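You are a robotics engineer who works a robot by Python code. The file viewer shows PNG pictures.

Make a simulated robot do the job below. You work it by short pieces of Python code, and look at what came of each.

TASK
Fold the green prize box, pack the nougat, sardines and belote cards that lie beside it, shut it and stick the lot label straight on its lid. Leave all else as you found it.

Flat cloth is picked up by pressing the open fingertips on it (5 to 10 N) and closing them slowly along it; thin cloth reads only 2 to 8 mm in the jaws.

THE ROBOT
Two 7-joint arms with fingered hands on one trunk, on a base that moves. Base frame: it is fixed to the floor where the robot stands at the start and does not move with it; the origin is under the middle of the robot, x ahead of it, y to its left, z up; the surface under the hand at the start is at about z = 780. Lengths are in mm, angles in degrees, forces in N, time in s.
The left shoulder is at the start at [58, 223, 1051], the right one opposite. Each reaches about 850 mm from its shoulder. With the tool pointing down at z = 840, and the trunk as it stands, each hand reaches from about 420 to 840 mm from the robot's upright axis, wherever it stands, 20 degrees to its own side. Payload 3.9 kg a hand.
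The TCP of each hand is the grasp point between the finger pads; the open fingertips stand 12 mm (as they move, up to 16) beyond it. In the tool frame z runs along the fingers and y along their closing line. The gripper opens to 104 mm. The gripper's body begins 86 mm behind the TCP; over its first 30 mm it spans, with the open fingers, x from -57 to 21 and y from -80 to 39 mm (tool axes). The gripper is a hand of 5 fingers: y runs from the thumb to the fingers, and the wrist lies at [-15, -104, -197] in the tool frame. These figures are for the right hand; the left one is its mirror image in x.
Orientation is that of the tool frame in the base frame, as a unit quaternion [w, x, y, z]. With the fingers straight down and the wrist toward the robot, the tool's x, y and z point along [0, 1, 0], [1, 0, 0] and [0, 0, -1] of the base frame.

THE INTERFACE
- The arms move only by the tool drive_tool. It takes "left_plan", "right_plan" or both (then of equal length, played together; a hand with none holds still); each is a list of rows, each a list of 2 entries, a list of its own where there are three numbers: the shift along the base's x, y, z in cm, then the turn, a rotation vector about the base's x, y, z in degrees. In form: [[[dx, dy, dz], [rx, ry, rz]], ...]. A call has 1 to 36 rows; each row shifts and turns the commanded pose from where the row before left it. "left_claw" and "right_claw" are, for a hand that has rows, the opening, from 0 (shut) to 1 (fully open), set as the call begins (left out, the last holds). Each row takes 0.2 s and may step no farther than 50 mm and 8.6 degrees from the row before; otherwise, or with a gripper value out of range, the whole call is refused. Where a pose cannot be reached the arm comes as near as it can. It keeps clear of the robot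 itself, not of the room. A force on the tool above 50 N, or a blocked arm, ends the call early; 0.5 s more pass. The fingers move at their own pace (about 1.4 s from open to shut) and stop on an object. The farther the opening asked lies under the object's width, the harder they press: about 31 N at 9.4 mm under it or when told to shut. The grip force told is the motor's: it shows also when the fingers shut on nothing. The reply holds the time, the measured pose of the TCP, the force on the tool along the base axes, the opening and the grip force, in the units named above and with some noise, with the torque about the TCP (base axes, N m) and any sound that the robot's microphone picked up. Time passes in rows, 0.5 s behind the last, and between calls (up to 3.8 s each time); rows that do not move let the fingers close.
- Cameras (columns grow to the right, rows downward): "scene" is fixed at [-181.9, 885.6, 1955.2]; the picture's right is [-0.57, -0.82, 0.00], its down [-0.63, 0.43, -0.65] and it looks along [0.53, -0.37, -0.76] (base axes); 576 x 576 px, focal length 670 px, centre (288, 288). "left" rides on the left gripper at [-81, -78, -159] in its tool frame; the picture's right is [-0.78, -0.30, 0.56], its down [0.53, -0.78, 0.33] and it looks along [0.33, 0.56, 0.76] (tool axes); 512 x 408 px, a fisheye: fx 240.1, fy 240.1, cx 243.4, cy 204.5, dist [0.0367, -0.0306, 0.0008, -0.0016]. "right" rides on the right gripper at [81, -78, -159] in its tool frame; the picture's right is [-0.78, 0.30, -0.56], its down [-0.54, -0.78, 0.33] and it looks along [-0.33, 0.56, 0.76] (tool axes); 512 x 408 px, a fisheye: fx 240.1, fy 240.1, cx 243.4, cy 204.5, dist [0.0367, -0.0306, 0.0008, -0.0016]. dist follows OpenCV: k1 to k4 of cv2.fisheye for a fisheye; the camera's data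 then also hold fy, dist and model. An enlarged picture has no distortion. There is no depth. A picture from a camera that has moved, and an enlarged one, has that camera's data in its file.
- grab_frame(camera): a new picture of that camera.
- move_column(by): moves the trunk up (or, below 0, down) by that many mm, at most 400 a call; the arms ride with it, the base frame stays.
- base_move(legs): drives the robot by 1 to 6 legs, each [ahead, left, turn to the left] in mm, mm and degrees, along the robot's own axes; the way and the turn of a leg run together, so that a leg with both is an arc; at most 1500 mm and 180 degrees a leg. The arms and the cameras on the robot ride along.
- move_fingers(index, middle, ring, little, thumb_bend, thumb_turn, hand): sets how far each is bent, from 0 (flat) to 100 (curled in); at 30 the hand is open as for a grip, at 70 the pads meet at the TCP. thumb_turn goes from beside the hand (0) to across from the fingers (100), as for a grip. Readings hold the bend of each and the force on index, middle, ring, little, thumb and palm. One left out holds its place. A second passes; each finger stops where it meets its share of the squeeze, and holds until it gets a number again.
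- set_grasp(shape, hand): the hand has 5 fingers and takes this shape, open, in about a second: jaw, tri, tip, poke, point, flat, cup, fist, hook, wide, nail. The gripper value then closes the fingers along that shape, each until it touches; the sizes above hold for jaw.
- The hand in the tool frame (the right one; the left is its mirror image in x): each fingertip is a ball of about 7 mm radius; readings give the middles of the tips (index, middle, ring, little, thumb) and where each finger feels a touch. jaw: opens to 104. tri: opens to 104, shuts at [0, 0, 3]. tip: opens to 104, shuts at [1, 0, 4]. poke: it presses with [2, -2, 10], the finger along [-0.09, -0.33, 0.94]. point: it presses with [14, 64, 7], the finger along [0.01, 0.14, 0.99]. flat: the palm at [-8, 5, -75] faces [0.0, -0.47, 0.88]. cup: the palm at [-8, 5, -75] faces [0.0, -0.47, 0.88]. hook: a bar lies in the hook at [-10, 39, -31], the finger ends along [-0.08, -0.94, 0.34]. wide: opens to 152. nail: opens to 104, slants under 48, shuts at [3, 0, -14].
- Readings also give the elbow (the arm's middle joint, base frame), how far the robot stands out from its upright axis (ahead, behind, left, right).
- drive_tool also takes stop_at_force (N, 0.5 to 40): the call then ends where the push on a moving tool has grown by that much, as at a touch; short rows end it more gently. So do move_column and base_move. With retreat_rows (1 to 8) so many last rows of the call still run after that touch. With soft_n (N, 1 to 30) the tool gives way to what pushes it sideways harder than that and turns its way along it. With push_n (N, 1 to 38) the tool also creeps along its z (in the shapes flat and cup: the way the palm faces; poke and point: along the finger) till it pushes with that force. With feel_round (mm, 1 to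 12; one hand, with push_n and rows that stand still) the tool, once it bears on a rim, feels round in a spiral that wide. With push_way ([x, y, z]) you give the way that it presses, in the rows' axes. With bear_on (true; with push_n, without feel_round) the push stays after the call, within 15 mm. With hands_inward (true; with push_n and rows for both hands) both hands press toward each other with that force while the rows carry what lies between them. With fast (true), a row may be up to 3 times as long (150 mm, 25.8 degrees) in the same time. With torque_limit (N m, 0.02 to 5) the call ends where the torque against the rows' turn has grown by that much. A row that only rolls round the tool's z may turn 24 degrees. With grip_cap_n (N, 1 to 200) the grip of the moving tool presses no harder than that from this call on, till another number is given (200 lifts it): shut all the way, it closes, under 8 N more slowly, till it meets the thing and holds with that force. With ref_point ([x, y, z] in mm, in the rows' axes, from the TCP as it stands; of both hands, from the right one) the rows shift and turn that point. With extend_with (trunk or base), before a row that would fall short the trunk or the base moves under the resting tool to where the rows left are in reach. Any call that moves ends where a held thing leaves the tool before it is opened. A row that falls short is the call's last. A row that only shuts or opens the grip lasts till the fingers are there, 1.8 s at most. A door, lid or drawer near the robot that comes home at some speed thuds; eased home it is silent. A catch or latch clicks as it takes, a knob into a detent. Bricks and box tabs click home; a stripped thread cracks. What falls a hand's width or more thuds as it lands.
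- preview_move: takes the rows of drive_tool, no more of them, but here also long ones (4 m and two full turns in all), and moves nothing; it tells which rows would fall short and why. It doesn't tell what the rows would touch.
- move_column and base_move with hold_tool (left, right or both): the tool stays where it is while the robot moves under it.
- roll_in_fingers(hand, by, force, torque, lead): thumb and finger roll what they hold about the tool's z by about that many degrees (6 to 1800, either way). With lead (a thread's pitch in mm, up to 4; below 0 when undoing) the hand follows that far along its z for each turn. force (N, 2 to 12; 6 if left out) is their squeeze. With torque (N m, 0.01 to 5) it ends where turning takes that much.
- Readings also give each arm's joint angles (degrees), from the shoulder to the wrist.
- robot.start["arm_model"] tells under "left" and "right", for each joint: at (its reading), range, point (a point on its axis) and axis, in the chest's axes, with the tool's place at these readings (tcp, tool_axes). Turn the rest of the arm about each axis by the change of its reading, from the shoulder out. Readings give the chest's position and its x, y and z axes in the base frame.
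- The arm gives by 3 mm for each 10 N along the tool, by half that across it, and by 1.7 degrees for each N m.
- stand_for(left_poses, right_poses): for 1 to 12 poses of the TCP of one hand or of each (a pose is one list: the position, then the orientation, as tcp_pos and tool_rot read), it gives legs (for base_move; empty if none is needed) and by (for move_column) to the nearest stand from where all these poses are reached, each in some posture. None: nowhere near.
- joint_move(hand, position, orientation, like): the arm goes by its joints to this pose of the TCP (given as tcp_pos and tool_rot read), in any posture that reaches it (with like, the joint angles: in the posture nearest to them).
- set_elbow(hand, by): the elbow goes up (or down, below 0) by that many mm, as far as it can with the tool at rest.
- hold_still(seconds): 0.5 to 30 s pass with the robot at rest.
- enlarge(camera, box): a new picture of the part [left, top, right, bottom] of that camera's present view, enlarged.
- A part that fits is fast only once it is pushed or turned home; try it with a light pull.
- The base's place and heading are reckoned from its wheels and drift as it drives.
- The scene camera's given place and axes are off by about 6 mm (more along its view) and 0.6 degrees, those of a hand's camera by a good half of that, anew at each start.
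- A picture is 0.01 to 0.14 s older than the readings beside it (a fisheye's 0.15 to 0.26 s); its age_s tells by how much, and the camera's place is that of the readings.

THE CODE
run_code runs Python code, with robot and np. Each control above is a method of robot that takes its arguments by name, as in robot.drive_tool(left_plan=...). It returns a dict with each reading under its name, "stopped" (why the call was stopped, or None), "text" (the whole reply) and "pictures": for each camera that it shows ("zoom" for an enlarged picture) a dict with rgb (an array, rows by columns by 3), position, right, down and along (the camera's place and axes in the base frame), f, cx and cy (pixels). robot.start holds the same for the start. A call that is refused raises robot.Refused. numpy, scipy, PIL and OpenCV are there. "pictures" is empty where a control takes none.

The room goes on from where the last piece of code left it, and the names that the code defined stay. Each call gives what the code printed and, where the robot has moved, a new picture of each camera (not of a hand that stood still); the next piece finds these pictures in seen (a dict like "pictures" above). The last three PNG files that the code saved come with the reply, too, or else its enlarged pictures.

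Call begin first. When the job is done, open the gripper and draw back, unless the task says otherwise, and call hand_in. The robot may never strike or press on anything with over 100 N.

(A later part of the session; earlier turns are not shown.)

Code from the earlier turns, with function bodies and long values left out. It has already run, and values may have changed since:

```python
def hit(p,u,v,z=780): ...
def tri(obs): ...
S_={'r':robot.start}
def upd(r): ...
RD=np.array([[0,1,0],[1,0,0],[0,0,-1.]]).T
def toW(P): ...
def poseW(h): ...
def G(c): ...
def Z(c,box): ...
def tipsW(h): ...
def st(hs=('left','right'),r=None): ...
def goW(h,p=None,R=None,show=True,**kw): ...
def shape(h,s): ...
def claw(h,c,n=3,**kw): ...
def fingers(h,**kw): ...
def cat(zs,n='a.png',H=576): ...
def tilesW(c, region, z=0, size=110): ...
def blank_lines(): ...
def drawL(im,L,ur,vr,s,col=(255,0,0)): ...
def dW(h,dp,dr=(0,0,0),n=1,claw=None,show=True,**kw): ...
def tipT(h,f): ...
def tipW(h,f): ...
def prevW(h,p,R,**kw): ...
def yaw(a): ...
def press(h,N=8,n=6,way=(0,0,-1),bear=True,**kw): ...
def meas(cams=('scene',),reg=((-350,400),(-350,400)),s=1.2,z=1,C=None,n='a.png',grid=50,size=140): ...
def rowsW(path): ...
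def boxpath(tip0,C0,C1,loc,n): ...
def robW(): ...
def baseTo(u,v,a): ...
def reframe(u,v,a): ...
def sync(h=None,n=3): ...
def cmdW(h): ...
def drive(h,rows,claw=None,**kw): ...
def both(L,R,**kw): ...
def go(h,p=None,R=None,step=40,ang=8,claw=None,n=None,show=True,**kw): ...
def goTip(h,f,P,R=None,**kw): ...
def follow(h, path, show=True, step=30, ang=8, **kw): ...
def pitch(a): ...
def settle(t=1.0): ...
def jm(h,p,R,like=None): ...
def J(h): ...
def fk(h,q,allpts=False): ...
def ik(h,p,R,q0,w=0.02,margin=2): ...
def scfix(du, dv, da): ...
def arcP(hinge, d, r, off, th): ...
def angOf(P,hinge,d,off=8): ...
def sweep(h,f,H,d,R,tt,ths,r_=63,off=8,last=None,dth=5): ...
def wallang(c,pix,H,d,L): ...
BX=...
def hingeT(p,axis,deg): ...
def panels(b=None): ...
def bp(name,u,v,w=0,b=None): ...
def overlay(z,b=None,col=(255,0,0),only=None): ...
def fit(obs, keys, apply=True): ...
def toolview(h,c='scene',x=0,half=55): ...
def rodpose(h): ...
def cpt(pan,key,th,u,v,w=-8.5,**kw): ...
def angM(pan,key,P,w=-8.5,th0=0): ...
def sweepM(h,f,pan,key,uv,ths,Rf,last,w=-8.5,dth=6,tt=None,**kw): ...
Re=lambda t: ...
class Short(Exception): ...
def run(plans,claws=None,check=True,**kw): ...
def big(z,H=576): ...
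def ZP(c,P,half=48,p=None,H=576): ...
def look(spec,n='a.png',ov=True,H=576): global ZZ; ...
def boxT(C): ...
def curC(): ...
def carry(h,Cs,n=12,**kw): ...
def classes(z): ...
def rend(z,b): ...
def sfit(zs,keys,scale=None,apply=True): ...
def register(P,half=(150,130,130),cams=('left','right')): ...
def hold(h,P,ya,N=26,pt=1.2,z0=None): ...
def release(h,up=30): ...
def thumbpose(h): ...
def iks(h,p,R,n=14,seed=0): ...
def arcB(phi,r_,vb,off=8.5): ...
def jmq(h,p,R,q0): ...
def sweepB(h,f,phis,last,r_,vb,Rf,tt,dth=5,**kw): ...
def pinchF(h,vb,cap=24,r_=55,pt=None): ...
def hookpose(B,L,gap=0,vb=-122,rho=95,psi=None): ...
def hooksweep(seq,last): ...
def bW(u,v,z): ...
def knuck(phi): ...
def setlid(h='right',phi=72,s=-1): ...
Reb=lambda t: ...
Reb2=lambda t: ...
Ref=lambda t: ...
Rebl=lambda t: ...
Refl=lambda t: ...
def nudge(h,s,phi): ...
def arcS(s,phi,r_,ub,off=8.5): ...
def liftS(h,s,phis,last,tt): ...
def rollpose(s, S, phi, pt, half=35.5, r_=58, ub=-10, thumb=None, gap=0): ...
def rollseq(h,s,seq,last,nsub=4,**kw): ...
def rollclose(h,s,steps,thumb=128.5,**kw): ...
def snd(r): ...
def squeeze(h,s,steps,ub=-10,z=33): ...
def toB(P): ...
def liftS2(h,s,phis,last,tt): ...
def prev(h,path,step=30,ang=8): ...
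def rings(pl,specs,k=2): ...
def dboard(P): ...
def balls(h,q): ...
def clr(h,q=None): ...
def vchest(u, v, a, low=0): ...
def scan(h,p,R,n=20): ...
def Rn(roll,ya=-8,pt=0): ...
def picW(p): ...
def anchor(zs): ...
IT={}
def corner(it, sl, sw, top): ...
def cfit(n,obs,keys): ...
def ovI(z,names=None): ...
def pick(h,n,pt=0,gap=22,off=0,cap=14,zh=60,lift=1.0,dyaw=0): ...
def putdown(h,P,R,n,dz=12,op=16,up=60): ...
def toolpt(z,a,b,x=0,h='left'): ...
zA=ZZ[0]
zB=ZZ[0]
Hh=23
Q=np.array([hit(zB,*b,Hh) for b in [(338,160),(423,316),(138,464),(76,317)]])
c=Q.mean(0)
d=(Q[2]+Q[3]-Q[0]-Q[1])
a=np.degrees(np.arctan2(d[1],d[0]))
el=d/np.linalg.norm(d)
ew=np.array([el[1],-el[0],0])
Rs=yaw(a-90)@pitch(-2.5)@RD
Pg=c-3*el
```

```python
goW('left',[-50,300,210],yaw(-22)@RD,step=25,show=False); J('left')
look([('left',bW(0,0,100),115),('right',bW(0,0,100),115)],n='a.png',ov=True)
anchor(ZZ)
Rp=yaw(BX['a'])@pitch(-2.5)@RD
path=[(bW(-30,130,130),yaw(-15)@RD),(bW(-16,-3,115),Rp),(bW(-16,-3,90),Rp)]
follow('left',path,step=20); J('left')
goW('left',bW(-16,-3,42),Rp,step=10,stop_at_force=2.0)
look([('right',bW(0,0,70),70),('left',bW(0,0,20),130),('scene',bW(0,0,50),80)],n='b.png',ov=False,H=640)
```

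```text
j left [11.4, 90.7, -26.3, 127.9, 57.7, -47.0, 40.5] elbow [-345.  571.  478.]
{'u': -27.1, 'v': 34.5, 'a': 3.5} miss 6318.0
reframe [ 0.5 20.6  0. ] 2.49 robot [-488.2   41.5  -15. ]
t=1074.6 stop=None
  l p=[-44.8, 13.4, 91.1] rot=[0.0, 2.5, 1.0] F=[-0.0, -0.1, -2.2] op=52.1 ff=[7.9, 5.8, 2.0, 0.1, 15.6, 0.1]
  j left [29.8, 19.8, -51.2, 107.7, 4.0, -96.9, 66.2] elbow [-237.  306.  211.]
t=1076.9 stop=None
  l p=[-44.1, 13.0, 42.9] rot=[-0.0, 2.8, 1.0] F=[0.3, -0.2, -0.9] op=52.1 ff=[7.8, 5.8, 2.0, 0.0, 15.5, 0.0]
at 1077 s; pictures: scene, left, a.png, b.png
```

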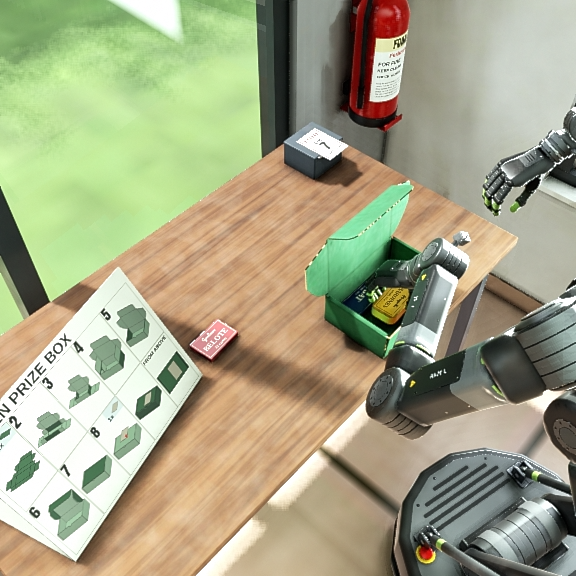

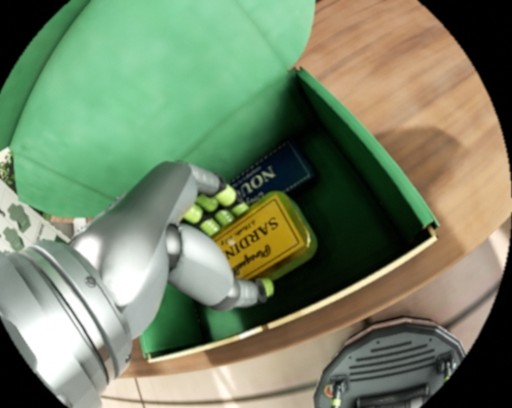

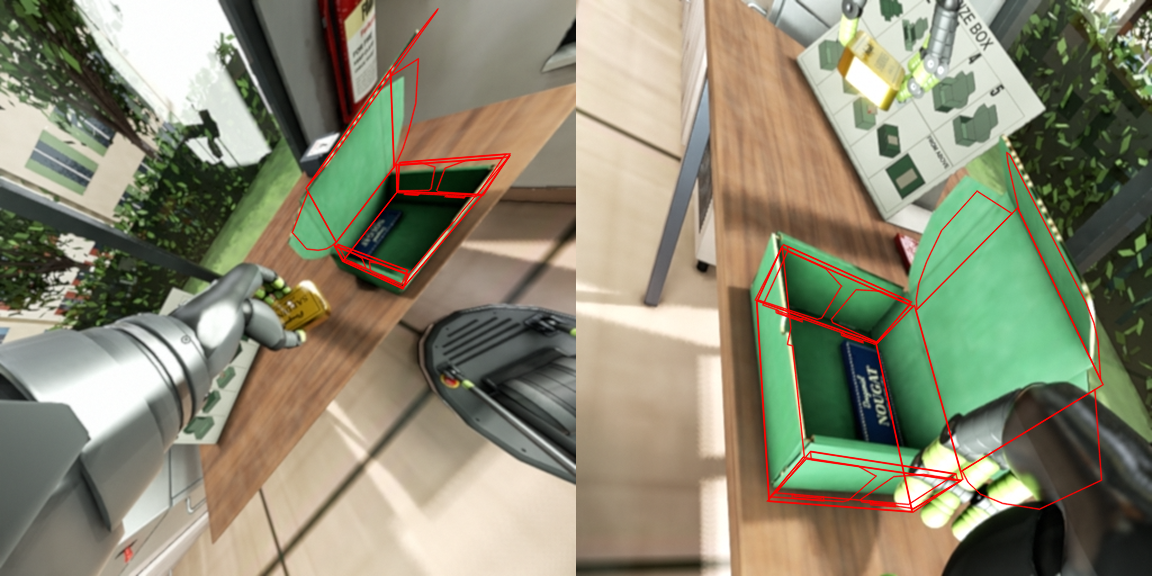

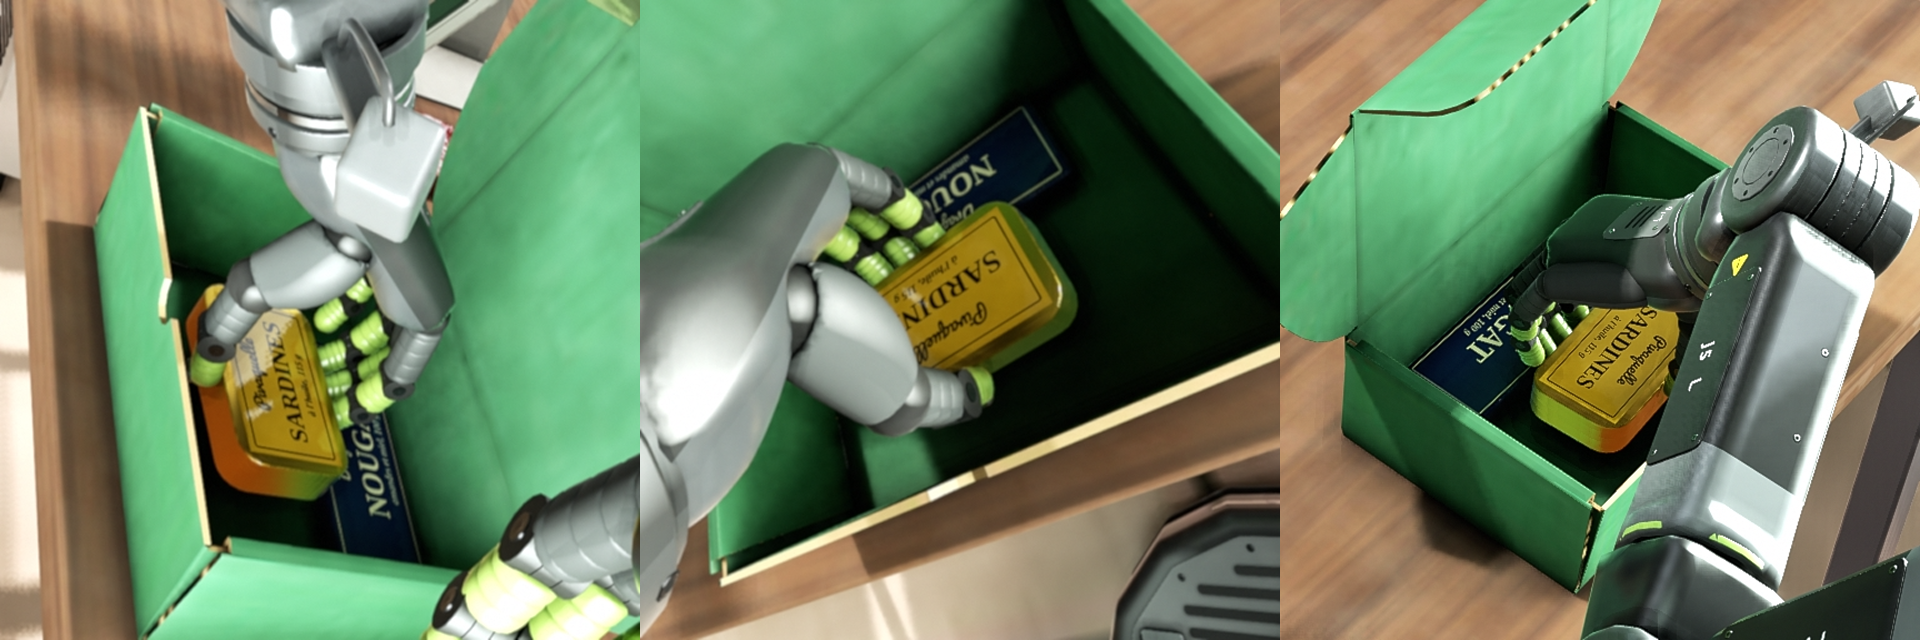

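```python
goW('left',bW(-19,-3,32),Rp,step=5,show=False)
r=dW('left',[0,0,-16],n=8,stop_at_force=2.0)
claw('left',0.60,4); st('left'); print(snd(S_['r']))
dW('left',[2,0,40],n=5); dW('left',[0,0,50],n=3,show=False)
goW('left',bW(-40,170,135),yaw(-15)@RD,step=25,show=False)
it=IT['b']
goW('left',[60,330,130],yaw(0)@RD,step=25,claw=0.8,show=False)
goW('left',[165,335,90],yaw(5)@RD,step=25); J('left'); print(clr('left'))
look([('scene',bW(0,0,50),80),('left',[178,338,5],60),('scene',[178,338,5],36)],n='b.png',ov=False,H=640)
```

```text
t=1079.7 stop=stopped in row 7 (left hand): the force on the tool changed by as much as was asked; the commanded pose now lies on the row's line, as far along as the tool got
  l p=[-47.9, 13.1, 21.9] rot=[-0.0, 2.6, 0.8] F=[0.6, 0.1, 0.0] op=51.4 ff=[7.6, 5.9, 2.2, 0.1, 15.6, 0.0]
t=1081.4 stop=None
  l p=[-48.6, 13.5, 23.5] rot=[-0.0, 2.6, 1.0] F=[-1.8, 0.3, 2.1] op=64.3 ff=[0.1, 2.3, 0.1, 0.0, 0.0, 0.0]
[]
t=1082.9 stop=None
  l p=[-43.4, 14.2, 62.1] rot=[-0.0, 2.6, 1.0] F=[-1.5, 0.4, -0.6] op=63.5 ff=[0.1, 0.1, 0.0, 0.0, 0.0, 0.1]
t=1090.5 stop=None
  l p=[166.3, 334.1, 90.5] rot=[0.3, 0.1, 5.2] F=[-0.3, -0.6, 0.7] op=84.1 ff=[0.1, 0.0, 0.1, 0.0, 0.1, 0.0]
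  j left [34.6, 47.8, -32.0, 74.7, 35.0, -58.5, 34.1] elbow [-224.  444.  300.]
(60.4, 'hand')
at 1090 s; pictures: scene, left, b.png
```

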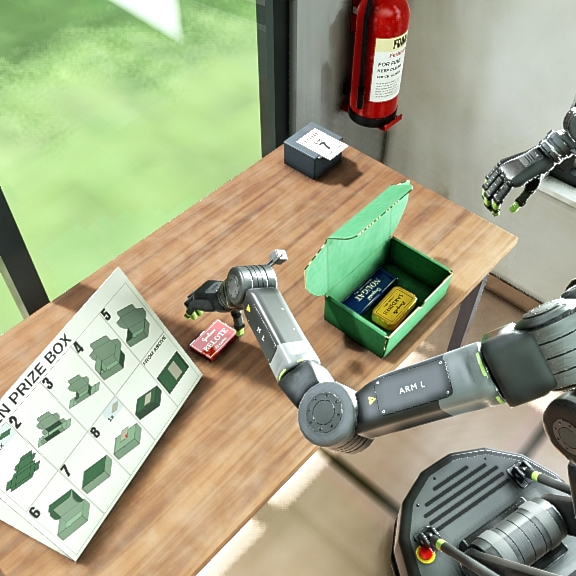

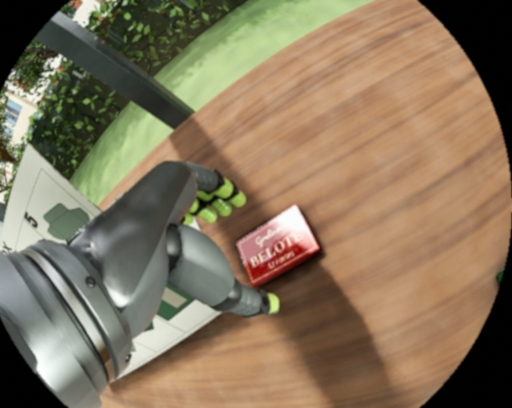

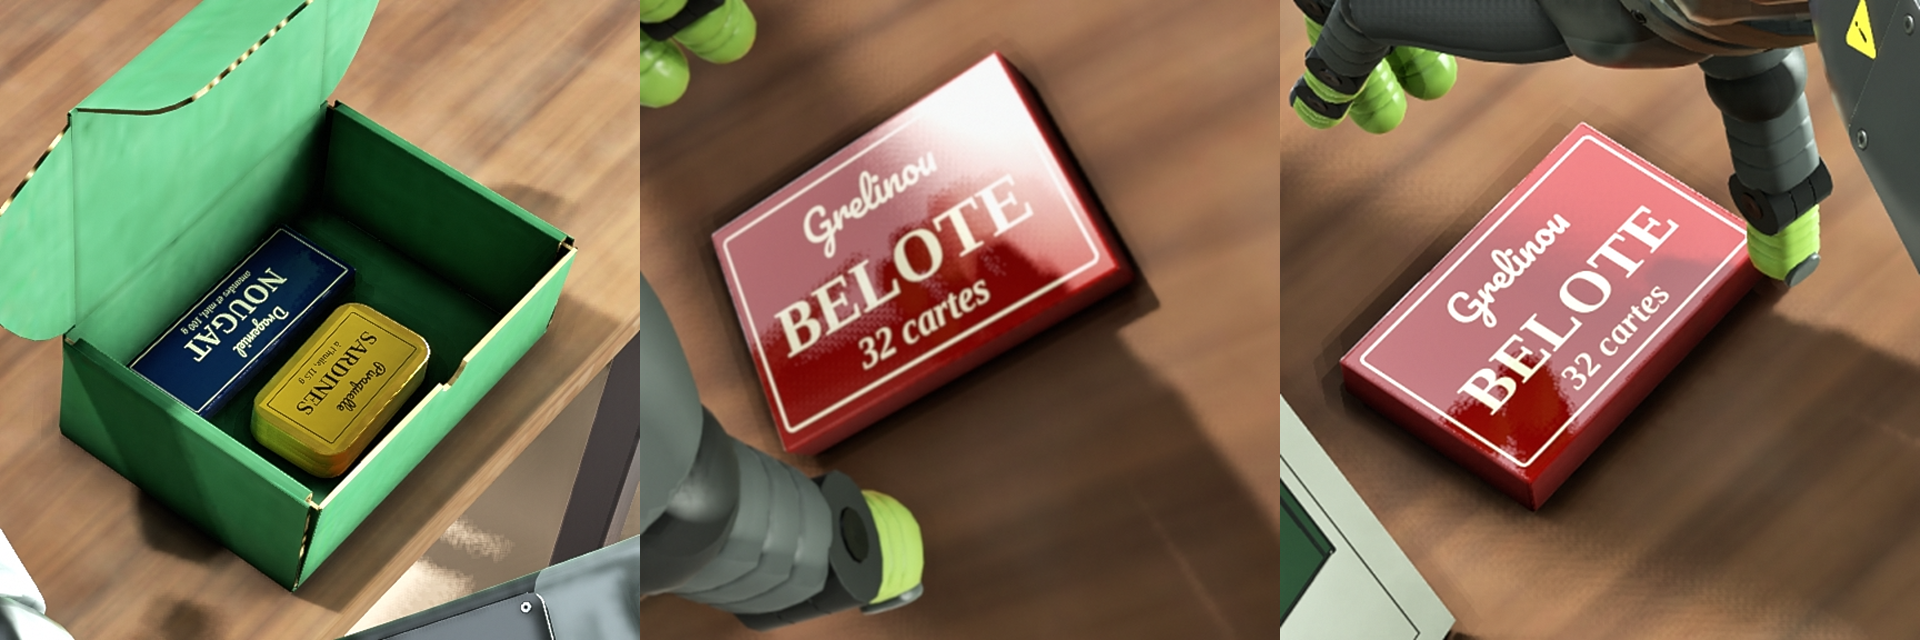

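```python
z1,z2=ZZ[1],ZZ[2]
cfit('b',[(z1,356,51,-1,1,1),(z1,480,263,-1,-1,1),(z1,146,450,1,-1,1),(z1,71,234,1,1,1),(z1,494,277,-1,-1,0)],['u','v','a','L','W','H'])
print([hit(z2,a,b,IT['b']['H']).round(1) for a,b in [(302,121),(61,360),(253,480)]],[corner(IT['b'],*k,1).round(1) for k in [(-1,1),(1,1),(1,-1)]])
pick('left','b',off=-6,cap=12,zh=55)
dW('left',[0,-10,40],n=5); print(clr('left'))
look([('left',poseW('left')[0],80),('scene',poseW('left')[0],50)],n='b.png',ov=False,H=640)
```

```text
b {'u': 189.6, 'v': 343.0, 'a': 96.1, 'L': 88.1, 'W': 58.2, 'H': 11.7} [0.4 0.6 0.1 0.3 0.4]
[array([222.3, 302.7,  11.7]), array([212.5, 391.4,  11.7]), array([153.5, 384.2,  11.7])] [array([223.2, 302.2,  11.7]), array([213.9, 389.9,  11.7]), array([156. , 383.7,  11.7])]
touch True [[240.4, 337.1, 7.6], [238.4, 353.9, 8.4], [145.6, 332.1, 9.7]]
t=1097.9 stop=None
  l p=[192.5, 336.6, 12.3] rot=[0.2, 0.3, 6.4] F=[-0.3, 1.0, 0.2] op=53.6 ff=[5.6, 4.5, 1.5, 0.0, 11.7, 0.0]
t=1099.5 stop=None
  l p=[191.4, 327.5, 53.1] rot=[0.1, 0.2, 6.5] F=[0.2, 0.4, -0.2] op=53.0 ff=[6.0, 4.4, 1.3, 0.0, 11.6, 0.0]
(47.2, 'hand')
at 1099 s; pictures: scene, left, b.png
```

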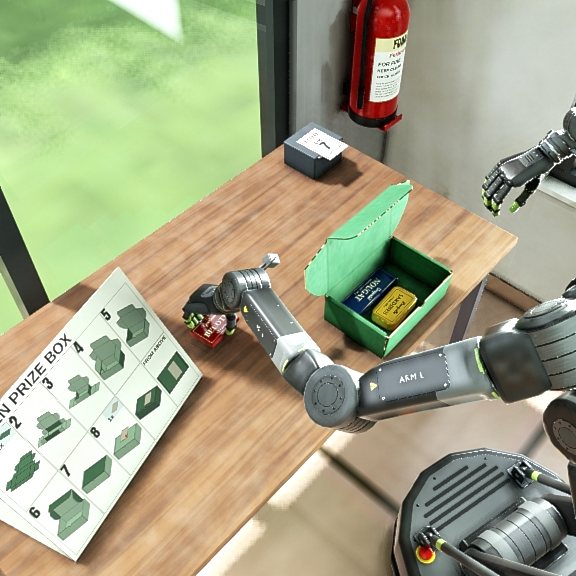

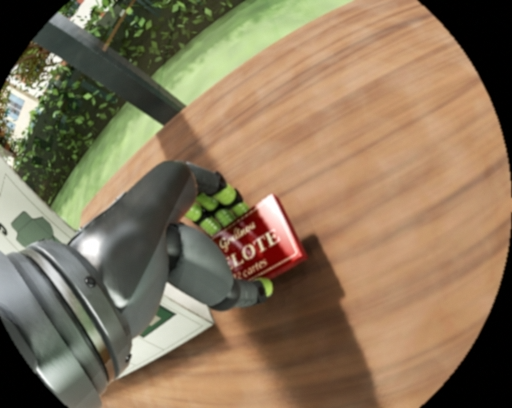

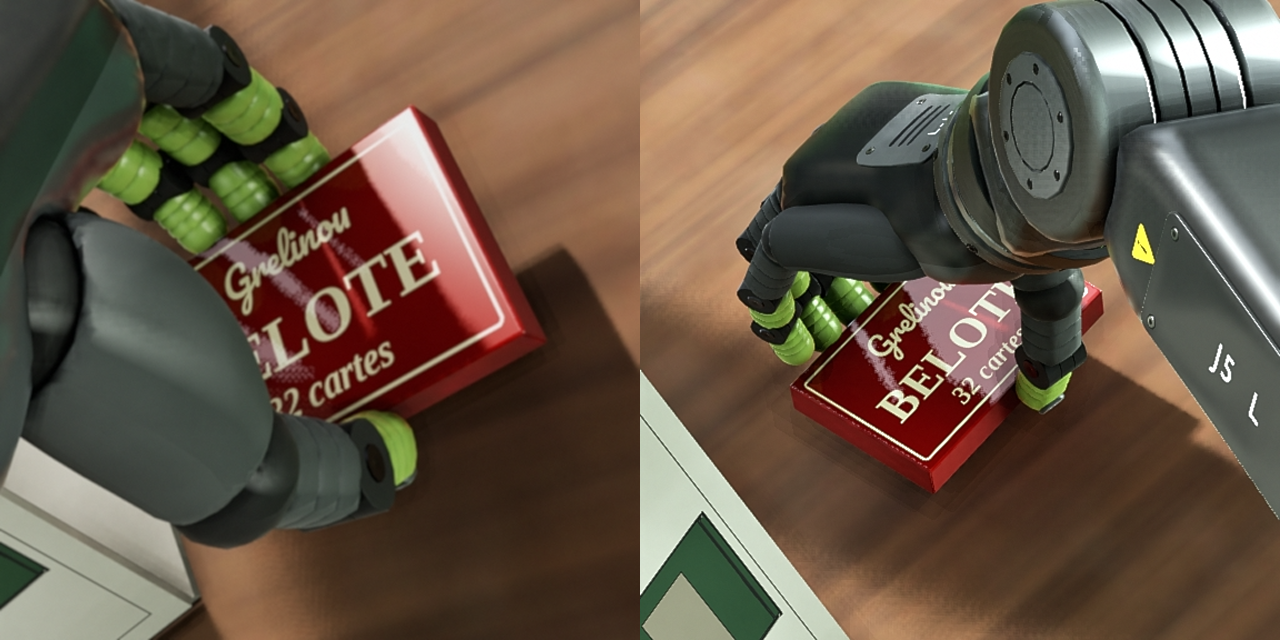

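```python
Rp=yaw(BX['a'])@RD
follow('left',[([100,320,120],yaw(0)@RD),([-40,290,135],yaw(-10)@RD),(bW(-30,130,128),yaw(-10)@RD),(bW(-17,-6,112),Rp),(bW(-17,-6,70),Rp)],step=22)
putdown('left',bW(-17,-6,39),Rp,'b',dz=8,op=7,up=75)
goW('left',bW(-60,200,150),yaw(-50)@RD,step=25,grip_cap_n=200)
look([('scene',bW(0,0,50),80),('left',bW(0,0,50),100),('right',bW(0,0,50),80)],n='b.png',ov=False,H=640)
```

```text
t=1106.5 stop=None
  l p=[-46.8, 9.3, 69.3] rot=[-0.2, -0.1, 0.8] F=[0.1, 0.3, -0.2] op=53.0 ff=[5.7, 5.1, 1.0, 0.1, 11.8, 0.0]
touch True
t=1109.6 stop=stopped in row 8 (left hand): the force on the tool changed by as much as was asked; the commanded pose now lies on the row's line, as far along as the tool got
  l p=[-46.7, 8.4, 37.3] rot=[-0.1, -0.1, 0.8] F=[-0.6, -0.1, 0.9] op=52.9 ff=[5.6, 5.2, 1.0, 0.0, 12.2, 0.1]
t=1116.1 stop=None
  l p=[-91.4, 212.6, 152.1] rot=[-0.1, 0.1, -49.7] F=[-0.1, -1.2, -0.2] op=64.8 ff=[0.0, 0.0, 0.1, 0.1, 0.0, 0.0]
at 1116 s; pictures: scene, left, b.png
```

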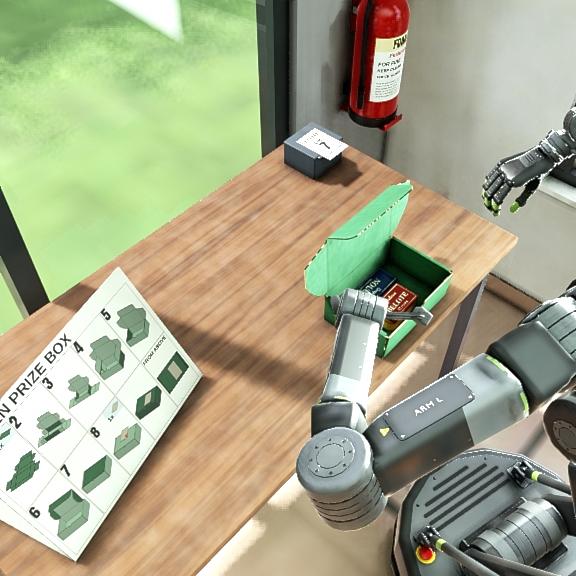

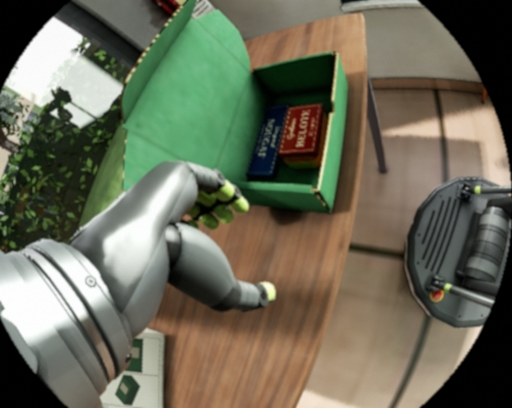

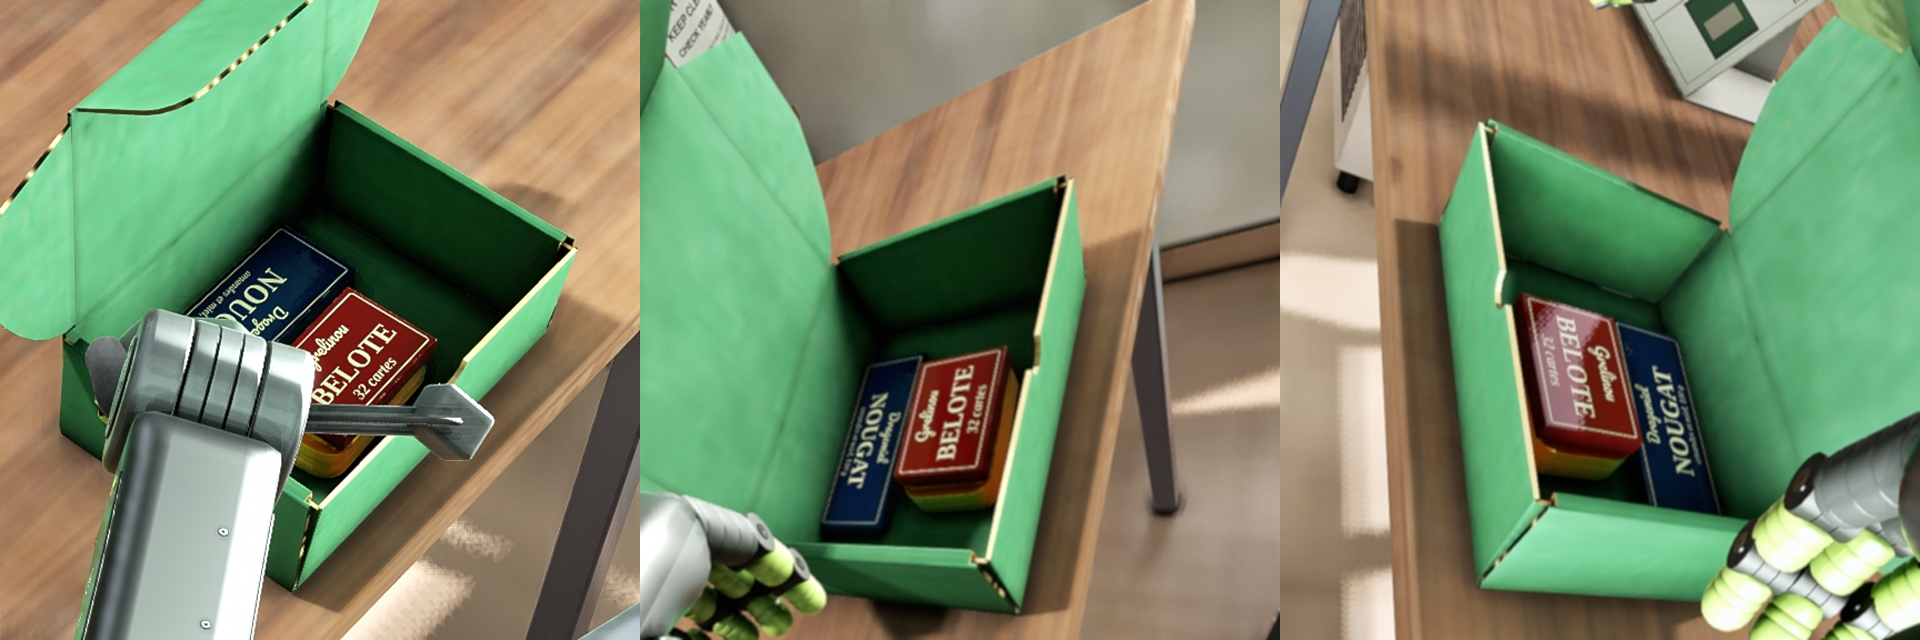

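```python
goW('left',[-110,270,190],yaw(-55)@RD,show=False)
goW('right',[-150,-290,200],yaw(50)@pitch(10)@RD,show=False)
baseTo(-510,15,-15); baseTo(-510,15,0); sync(n=1)
r=upd(robot.move_column(by=-190,hold_tool='both')); print(r['stopped']); sync(n=2); st(); J('left'); J('right'); print(toW(r['chest position']).round())
goW('left',bW(-70,230,150),yaw(-60)@pitch(10)@RD,show=False); goW('right',bW(-70,-230,150),yaw(60)@pitch(10)@RD,show=False); J('left'); J('right')
look([('left',bW(0,0,100),130),('right',bW(0,0,100),130)],n='a.png',ov=True)
anchor(ZZ)
look([('scene',bW(0,0,80),110),('left',bW(0,0,100),130),('right',bW(0,0,100),130)],n='a.png',ov=True)
```

```text
None [-515.    14.1  -15. ]
None [-507.5   13.7    0.9]
None
t=1126.1 stop=None
  l p=[-201.4, 338.4, 189.6] rot=[-0.1, 0.1, -39.1] F=[-1.0, -0.4, -0.3] op=64.8 ff=[0.0, 0.1, 0.1, 0.0, 0.0, 0.0]
  r p=[-88.9, -211.8, 200.8] rot=[5.7, -9.2, 65.5] F=[-0.2, 0.1, 0.0] op=32.1 ff=[0.1, 0.0, 0.0, 0.0, 0.1, 0.1]
  j left [46.9, 125.8, -30.2, 135.5, 133.9, -44.9, -25.3] elbow [-557.  508.  429.]
  j right [56.7, 62.6, -15.8, 118.6, 104.6, -84.0, -16.6] elbow [-313. -494.  189.]
[-490.   15.  283.]
  j left [-10.8, 111.9, 19.5, 124.2, 133.5, -35.3, -37.7] elbow [-399.  538.  392.]
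  j right [42.9, 67.8, -12.0, 124.1, 99.8, -74.2, -15.4] elbow [-355. -510.  180.]
{'u': -26.2, 'v': 17.3, 'a': 1.1} miss 12499.0
reframe [0.8 2.3 0. ] 0.14 robot [-508.1   12.6    0.8]
at 1128 s; pictures: scene, right, left, a.png
```

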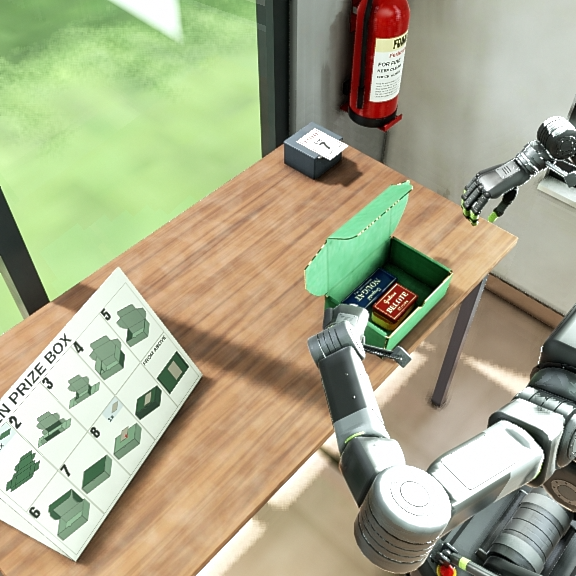

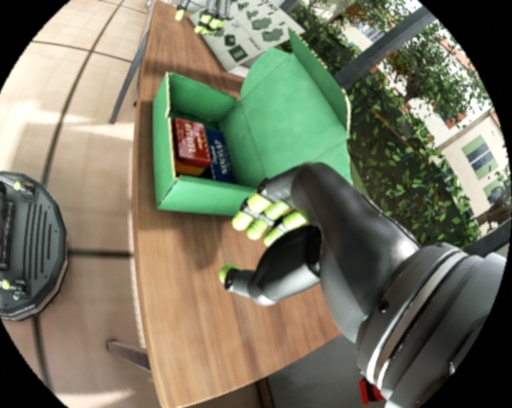

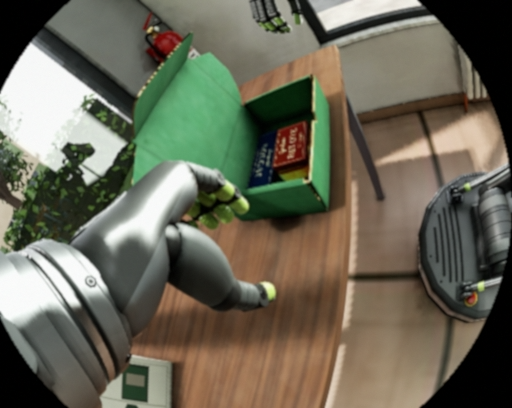

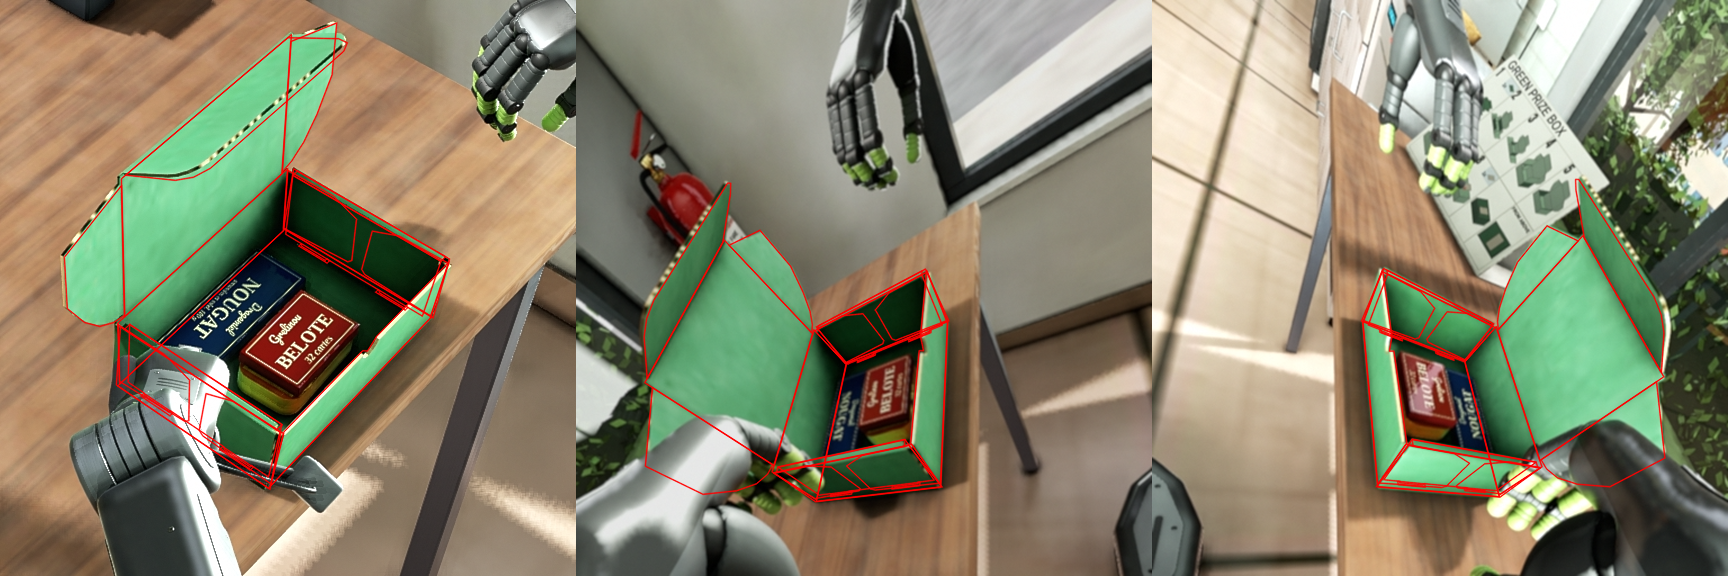

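```python
r=upd(robot.set_elbow(hand='left',by=-170)); J('left')
def holdstack(h,s,N=14):
    R=yaw(BX['a']-65*s)@pitch(0)@RD
    shape(h,'jaw'); claw(h,0.25,4)
    follow(h,[(bW(-45,130*s,125),R),(bW(-22,12*s,108),R),(bW(-20,12*s,64),R)],step=22,show=False)
    r=dW(h,[0,0,-18],n=8,stop_at_force=2.5,show=False)
    if not r['stopped']: print('NO TOUCH')
    press(h,N,n=6)
holdstack('right',-1)
shape('left','point'); settle(1.0); ttL=tipT('left','index'); print(ttL)
def Rflap(s): return lambda t: yaw(BX['a']-s*(78-20*np.clip((t-60)/65,0,1)))@pitch(42)@RD
def uvflap(s): return lambda t:(214,s*(109+50-4*np.clip((t-80)/45,0,1)))
Rf=Rflap(1); P0=cpt('FL','FL',-8,214,159,-11)
path=[(bW(-20,250,150)-Rf(0)@ttL,Rf(0)),(bW(100,235,140)-Rf(0)@ttL,Rf(0)),(P0+[6,30,0]-Rf(0)@ttL,Rf(0)),(P0-Rf(0)@ttL,Rf(0))]
print(toB(P0).round(),prev('left',path+[(cpt('FL','FL',t,*uvflap(1)(t),-8.5)-Rf(t)@ttL,Rf(t)) for t in (30,60,90,125)]))
```

```text
j left [-52.6, 99.4, 72.4, 124.5, 115.4, -51.1, -22.5] elbow [-388.  561.  295.]
t=1142.9 stop=None
  r p=[-47.2, 3.0, 50.0] rot=[-0.2, -0.2, 65.9] F=[-0.9, -1.1, 15.3] op=25.7 ff=[1.1, 0.0, 0.0, 0.1, 13.5, 0.1]
[-13.8  63.4  -0.1]
[107. 157. 135.] ['left hand would fall short: row 4, 5, 6, 7, 8, 9, 10 (row 4: joint 1, 5 at its end (1 is at the shoulder); short by 5.0 mm and 2.0 degrees; another posture of the arm reaches the last pose; with extend_with the robot looks for a place from which the rows are in reach)']
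at 1146 s; pictures: scene, right, left
```

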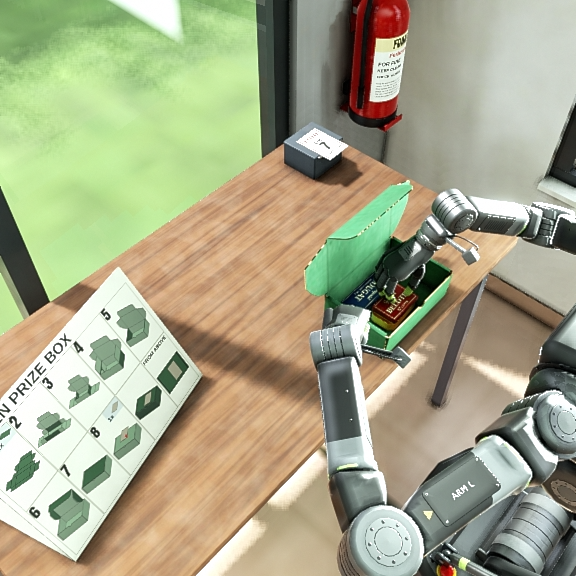

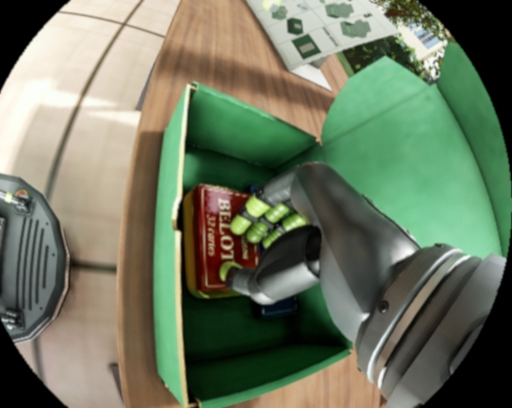

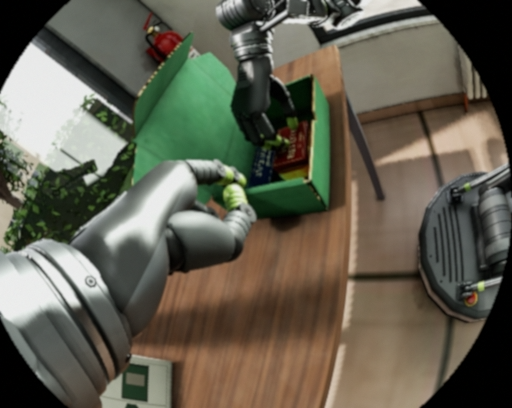

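```python
Pm=np.array([-70,300,200.]); Rm=yaw(-45)@pitch(10)@RD
goW('left',Pm,Rm,show=False); J('left')
q=jmq('left',Pm,Rm,[70,75,-35,115,100,-70,-10])
qa=np.array(S_['r']['left_joint angles']); print([clr('left',qa+(q-qa)*t) for t in (0,.25,.5,.75,1)])
```

```text
j left [-46.7, 97.2, 73.7, 118.0, 110.5, -57.3, -11.5] elbow [-405.  562.  304.]
q [ 68.  79. -35. 118. 103. -68.  -8.] e 0.0 mid [[-78.0, 339.0, 204.0], [-82.0, 350.0, 199.0], [-78.0, 332.0, 195.0]]
[(290.5, 'hand'), (288.9, 'hand'), (286.7, 'hand'), (284.2, 'hand'), (289.0, 'hand')]
at 1147 s; pictures: scene, left
```

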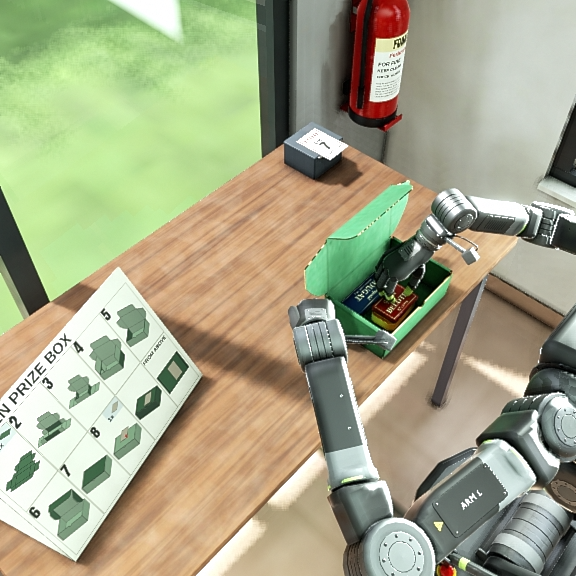

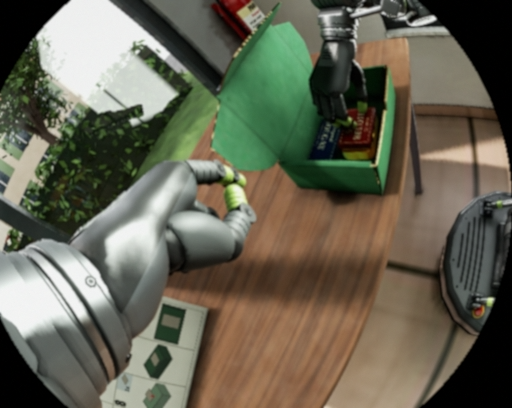

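```python
jm('left',Pm,Rm,q)
path=[(bW(0,270,150)-Rf(0)@ttL,Rf(0)),(bW(100,235,140)-Rf(0)@ttL,Rf(0)),(P0+[6,30,0]-Rf(0)@ttL,Rf(0)),(P0-Rf(0)@ttL,Rf(0))]
print(prev('left',path+[(cpt('FL','FL',t,*uvflap(1)(t),-8.5)-Rf(t)@ttL,Rf(t)) for t in (30,60,90,125)]))
for p_,R_ in path:
    qq,e=ik('left',p_,R_,S_['r']['left_joint angles']); print(qq.round(),round(e,1),clr('left',qq))
print(S_['r']['right_still pressing with'] if 'right_still pressing with' in S_['r'] else 'not pressing')
```

```text
t=1151.3 stop=None
  l p=[-69.6, 299.7, 200.0] rot=[-4.0, -9.4, -44.7] F=[0.1, 0.7, -0.1] op=0.0 ff=[0.0, 0.1, 0.1, 0.0, 0.0, 0.0]
  j [65.5, 78.4, -32.0, 118.5, 102.3, -68.3, -7.2] elbow [-386.  560.  249.]
ok
[ 36.  54.  -7.  81. 130. -85. -72.] 0.0 (174.1, 'wrist')
[ 59.  41. -22.  57. 122. -87. -78.] 0.0 (93.1, 'wrist')
[ 59.  38. -24.  60. 120. -82. -76.] 0.0 (89.6, 'wrist')
[ 57.  37. -25.  66. 119. -77. -73.] 0.0 (101.9, 'wrist')
14
at 1151 s; pictures: scene
```

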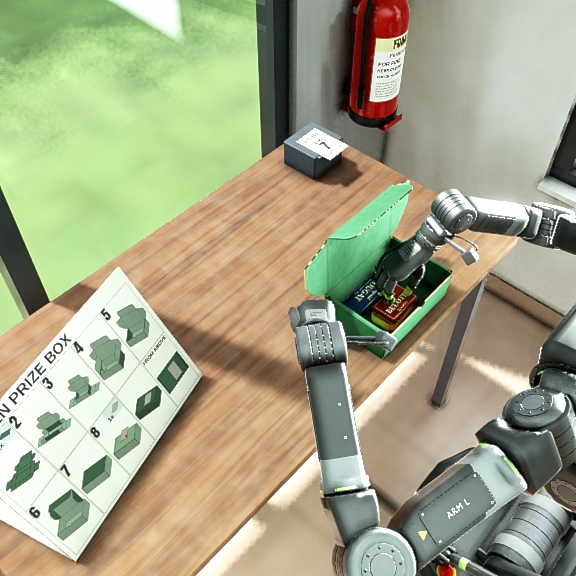

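```python
print(S_['r']['left_fingertips'])
follow('left',path,step=22); print(clr('left'))
r=sweepM('left','index','FL','FL',uvflap(1),[10,25,40,60],Rf,-8,tt=ttL)
BX['FL']=55
look([('scene',bW(60,120,130),70),('left',bW(70,130,140),110),('right',bW(70,110,140),110)],n='b.png',ov=True)
```

```text
[[-13.8, 63.4, -0.1], [9.3, -7.1, -57.1], [25.3, -10.4, -62.9], [37.3, -9.4, -67.0], [-17.5, 29.8, -26.5]]
t=1155.0 stop=None
  l p=[81.6, 223.4, 92.1] rot=[-28.3, -35.2, -73.2] F=[-0.3, -0.5, 1.0] op=0.0 ff=[0.0, 0.1, 0.0, 0.1, 0.0, 0.0]
(103.6, 'wrist')
cmd 10 ang 9.8 at [213. 159.] [0.6, 0.0, 0.0, 0.0, 0.0, 0.0] [ 0.7 -0.7  0. ] | o [1.0, 0.5, 0.1, 0.0, 12.4, 0.1]  
cmd 25 ang 22.9 at [212. 160.] [1.7, 0.0, 0.0, 0.0, 0.0, 0.1] [ 1.2  1.2 -0.2] | o [9.8, 0.0, 0.0, 0.0, 2.8, 0.0]  
cmd 40 ang 37.2 at [212. 162.] [2.6, 0.0, 0.1, 0.0, 0.0, 0.0] [1.8 2.2 0. ] | o [4.5, 0.0, 0.1, 0.0, 8.4, 0.1]  
cmd 60 ang 54.1 at [214. 160.] [4.3, 0.1, 0.1, 0.0, 0.0, 0.0] [ 3.1  4.2 -0.1] | o [3.6, 0.0, 0.0, 0.1, 9.8, 0.0]
at 1159 s; pictures: scene, left, b.png
```

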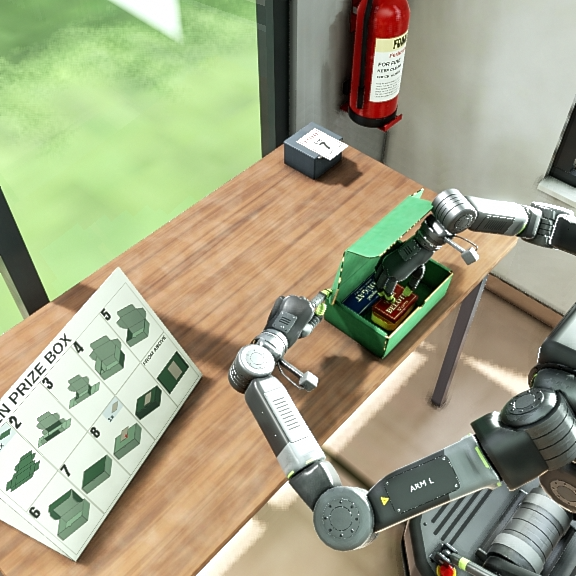

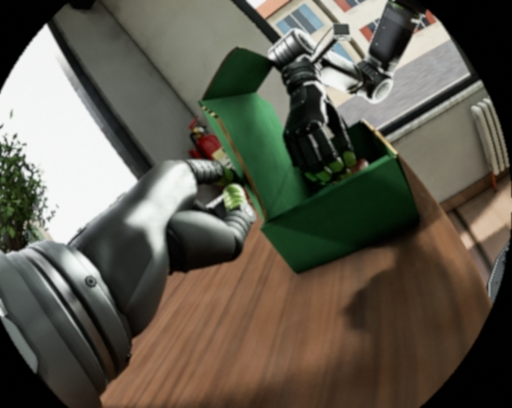

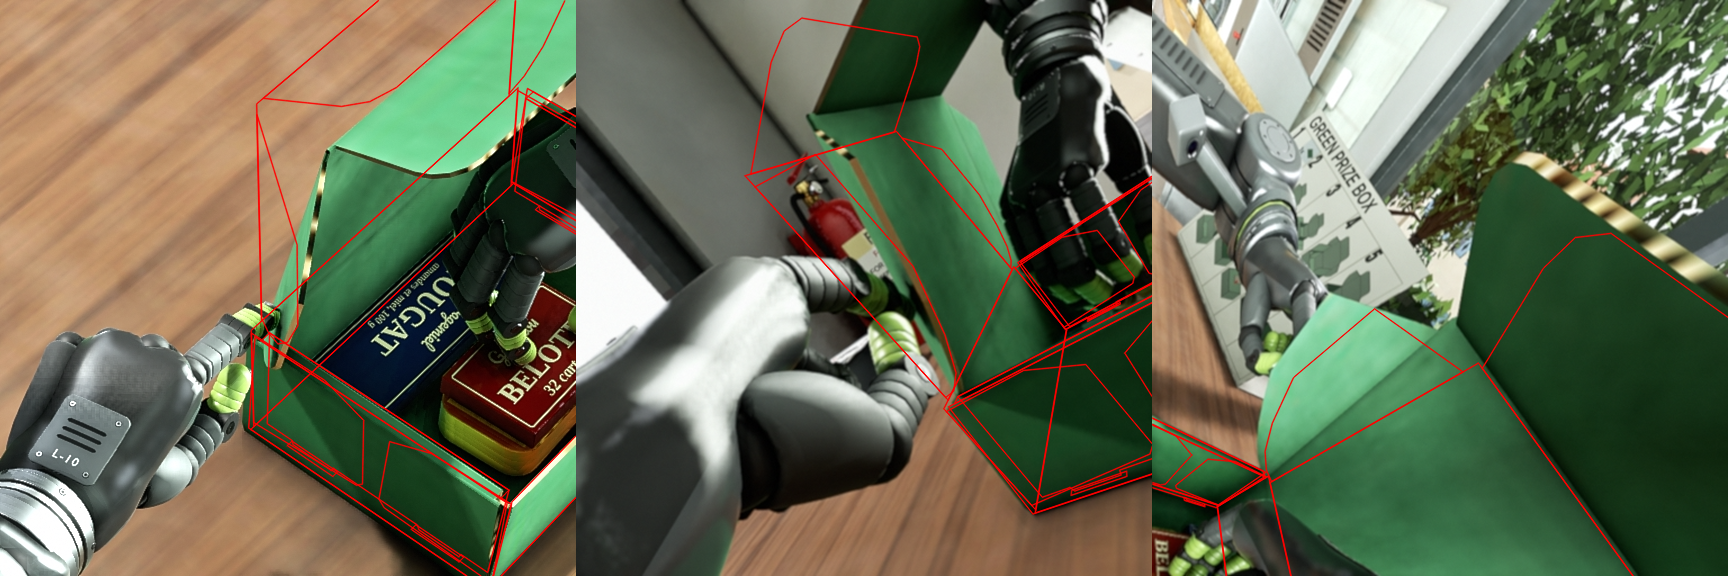

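```python
look([('scene',bW(50,60,130),80),('left',bW(60,110,150),120),('right',bW(60,80,160),150)],n='b.png',ov=False)
BX.update(L=15,B=88,FL=40)
sfit(ZZ,['B','L','FL','T'],scale=(8,3))
z3=ZP('left',bW(70,120,90),35); z4=ZP('scene',bW(70,120,90),20)
cat([overlay(z) for z in ZZ],'b.png'); cat([z3,z4],'a.png')
P=np.linalg.inv(panels()['FL'][0])@np.r_[tipW('left','index'),1]; print(P.round(1))
```

```text
{'B': 89.1, 'L': 11.4, 'FL': 47.3, 'T': 61.8} miss 33254.0
[220.3 144.6 -16.9   1. ]
at 1159 s; pictures: b.png, a.png
```

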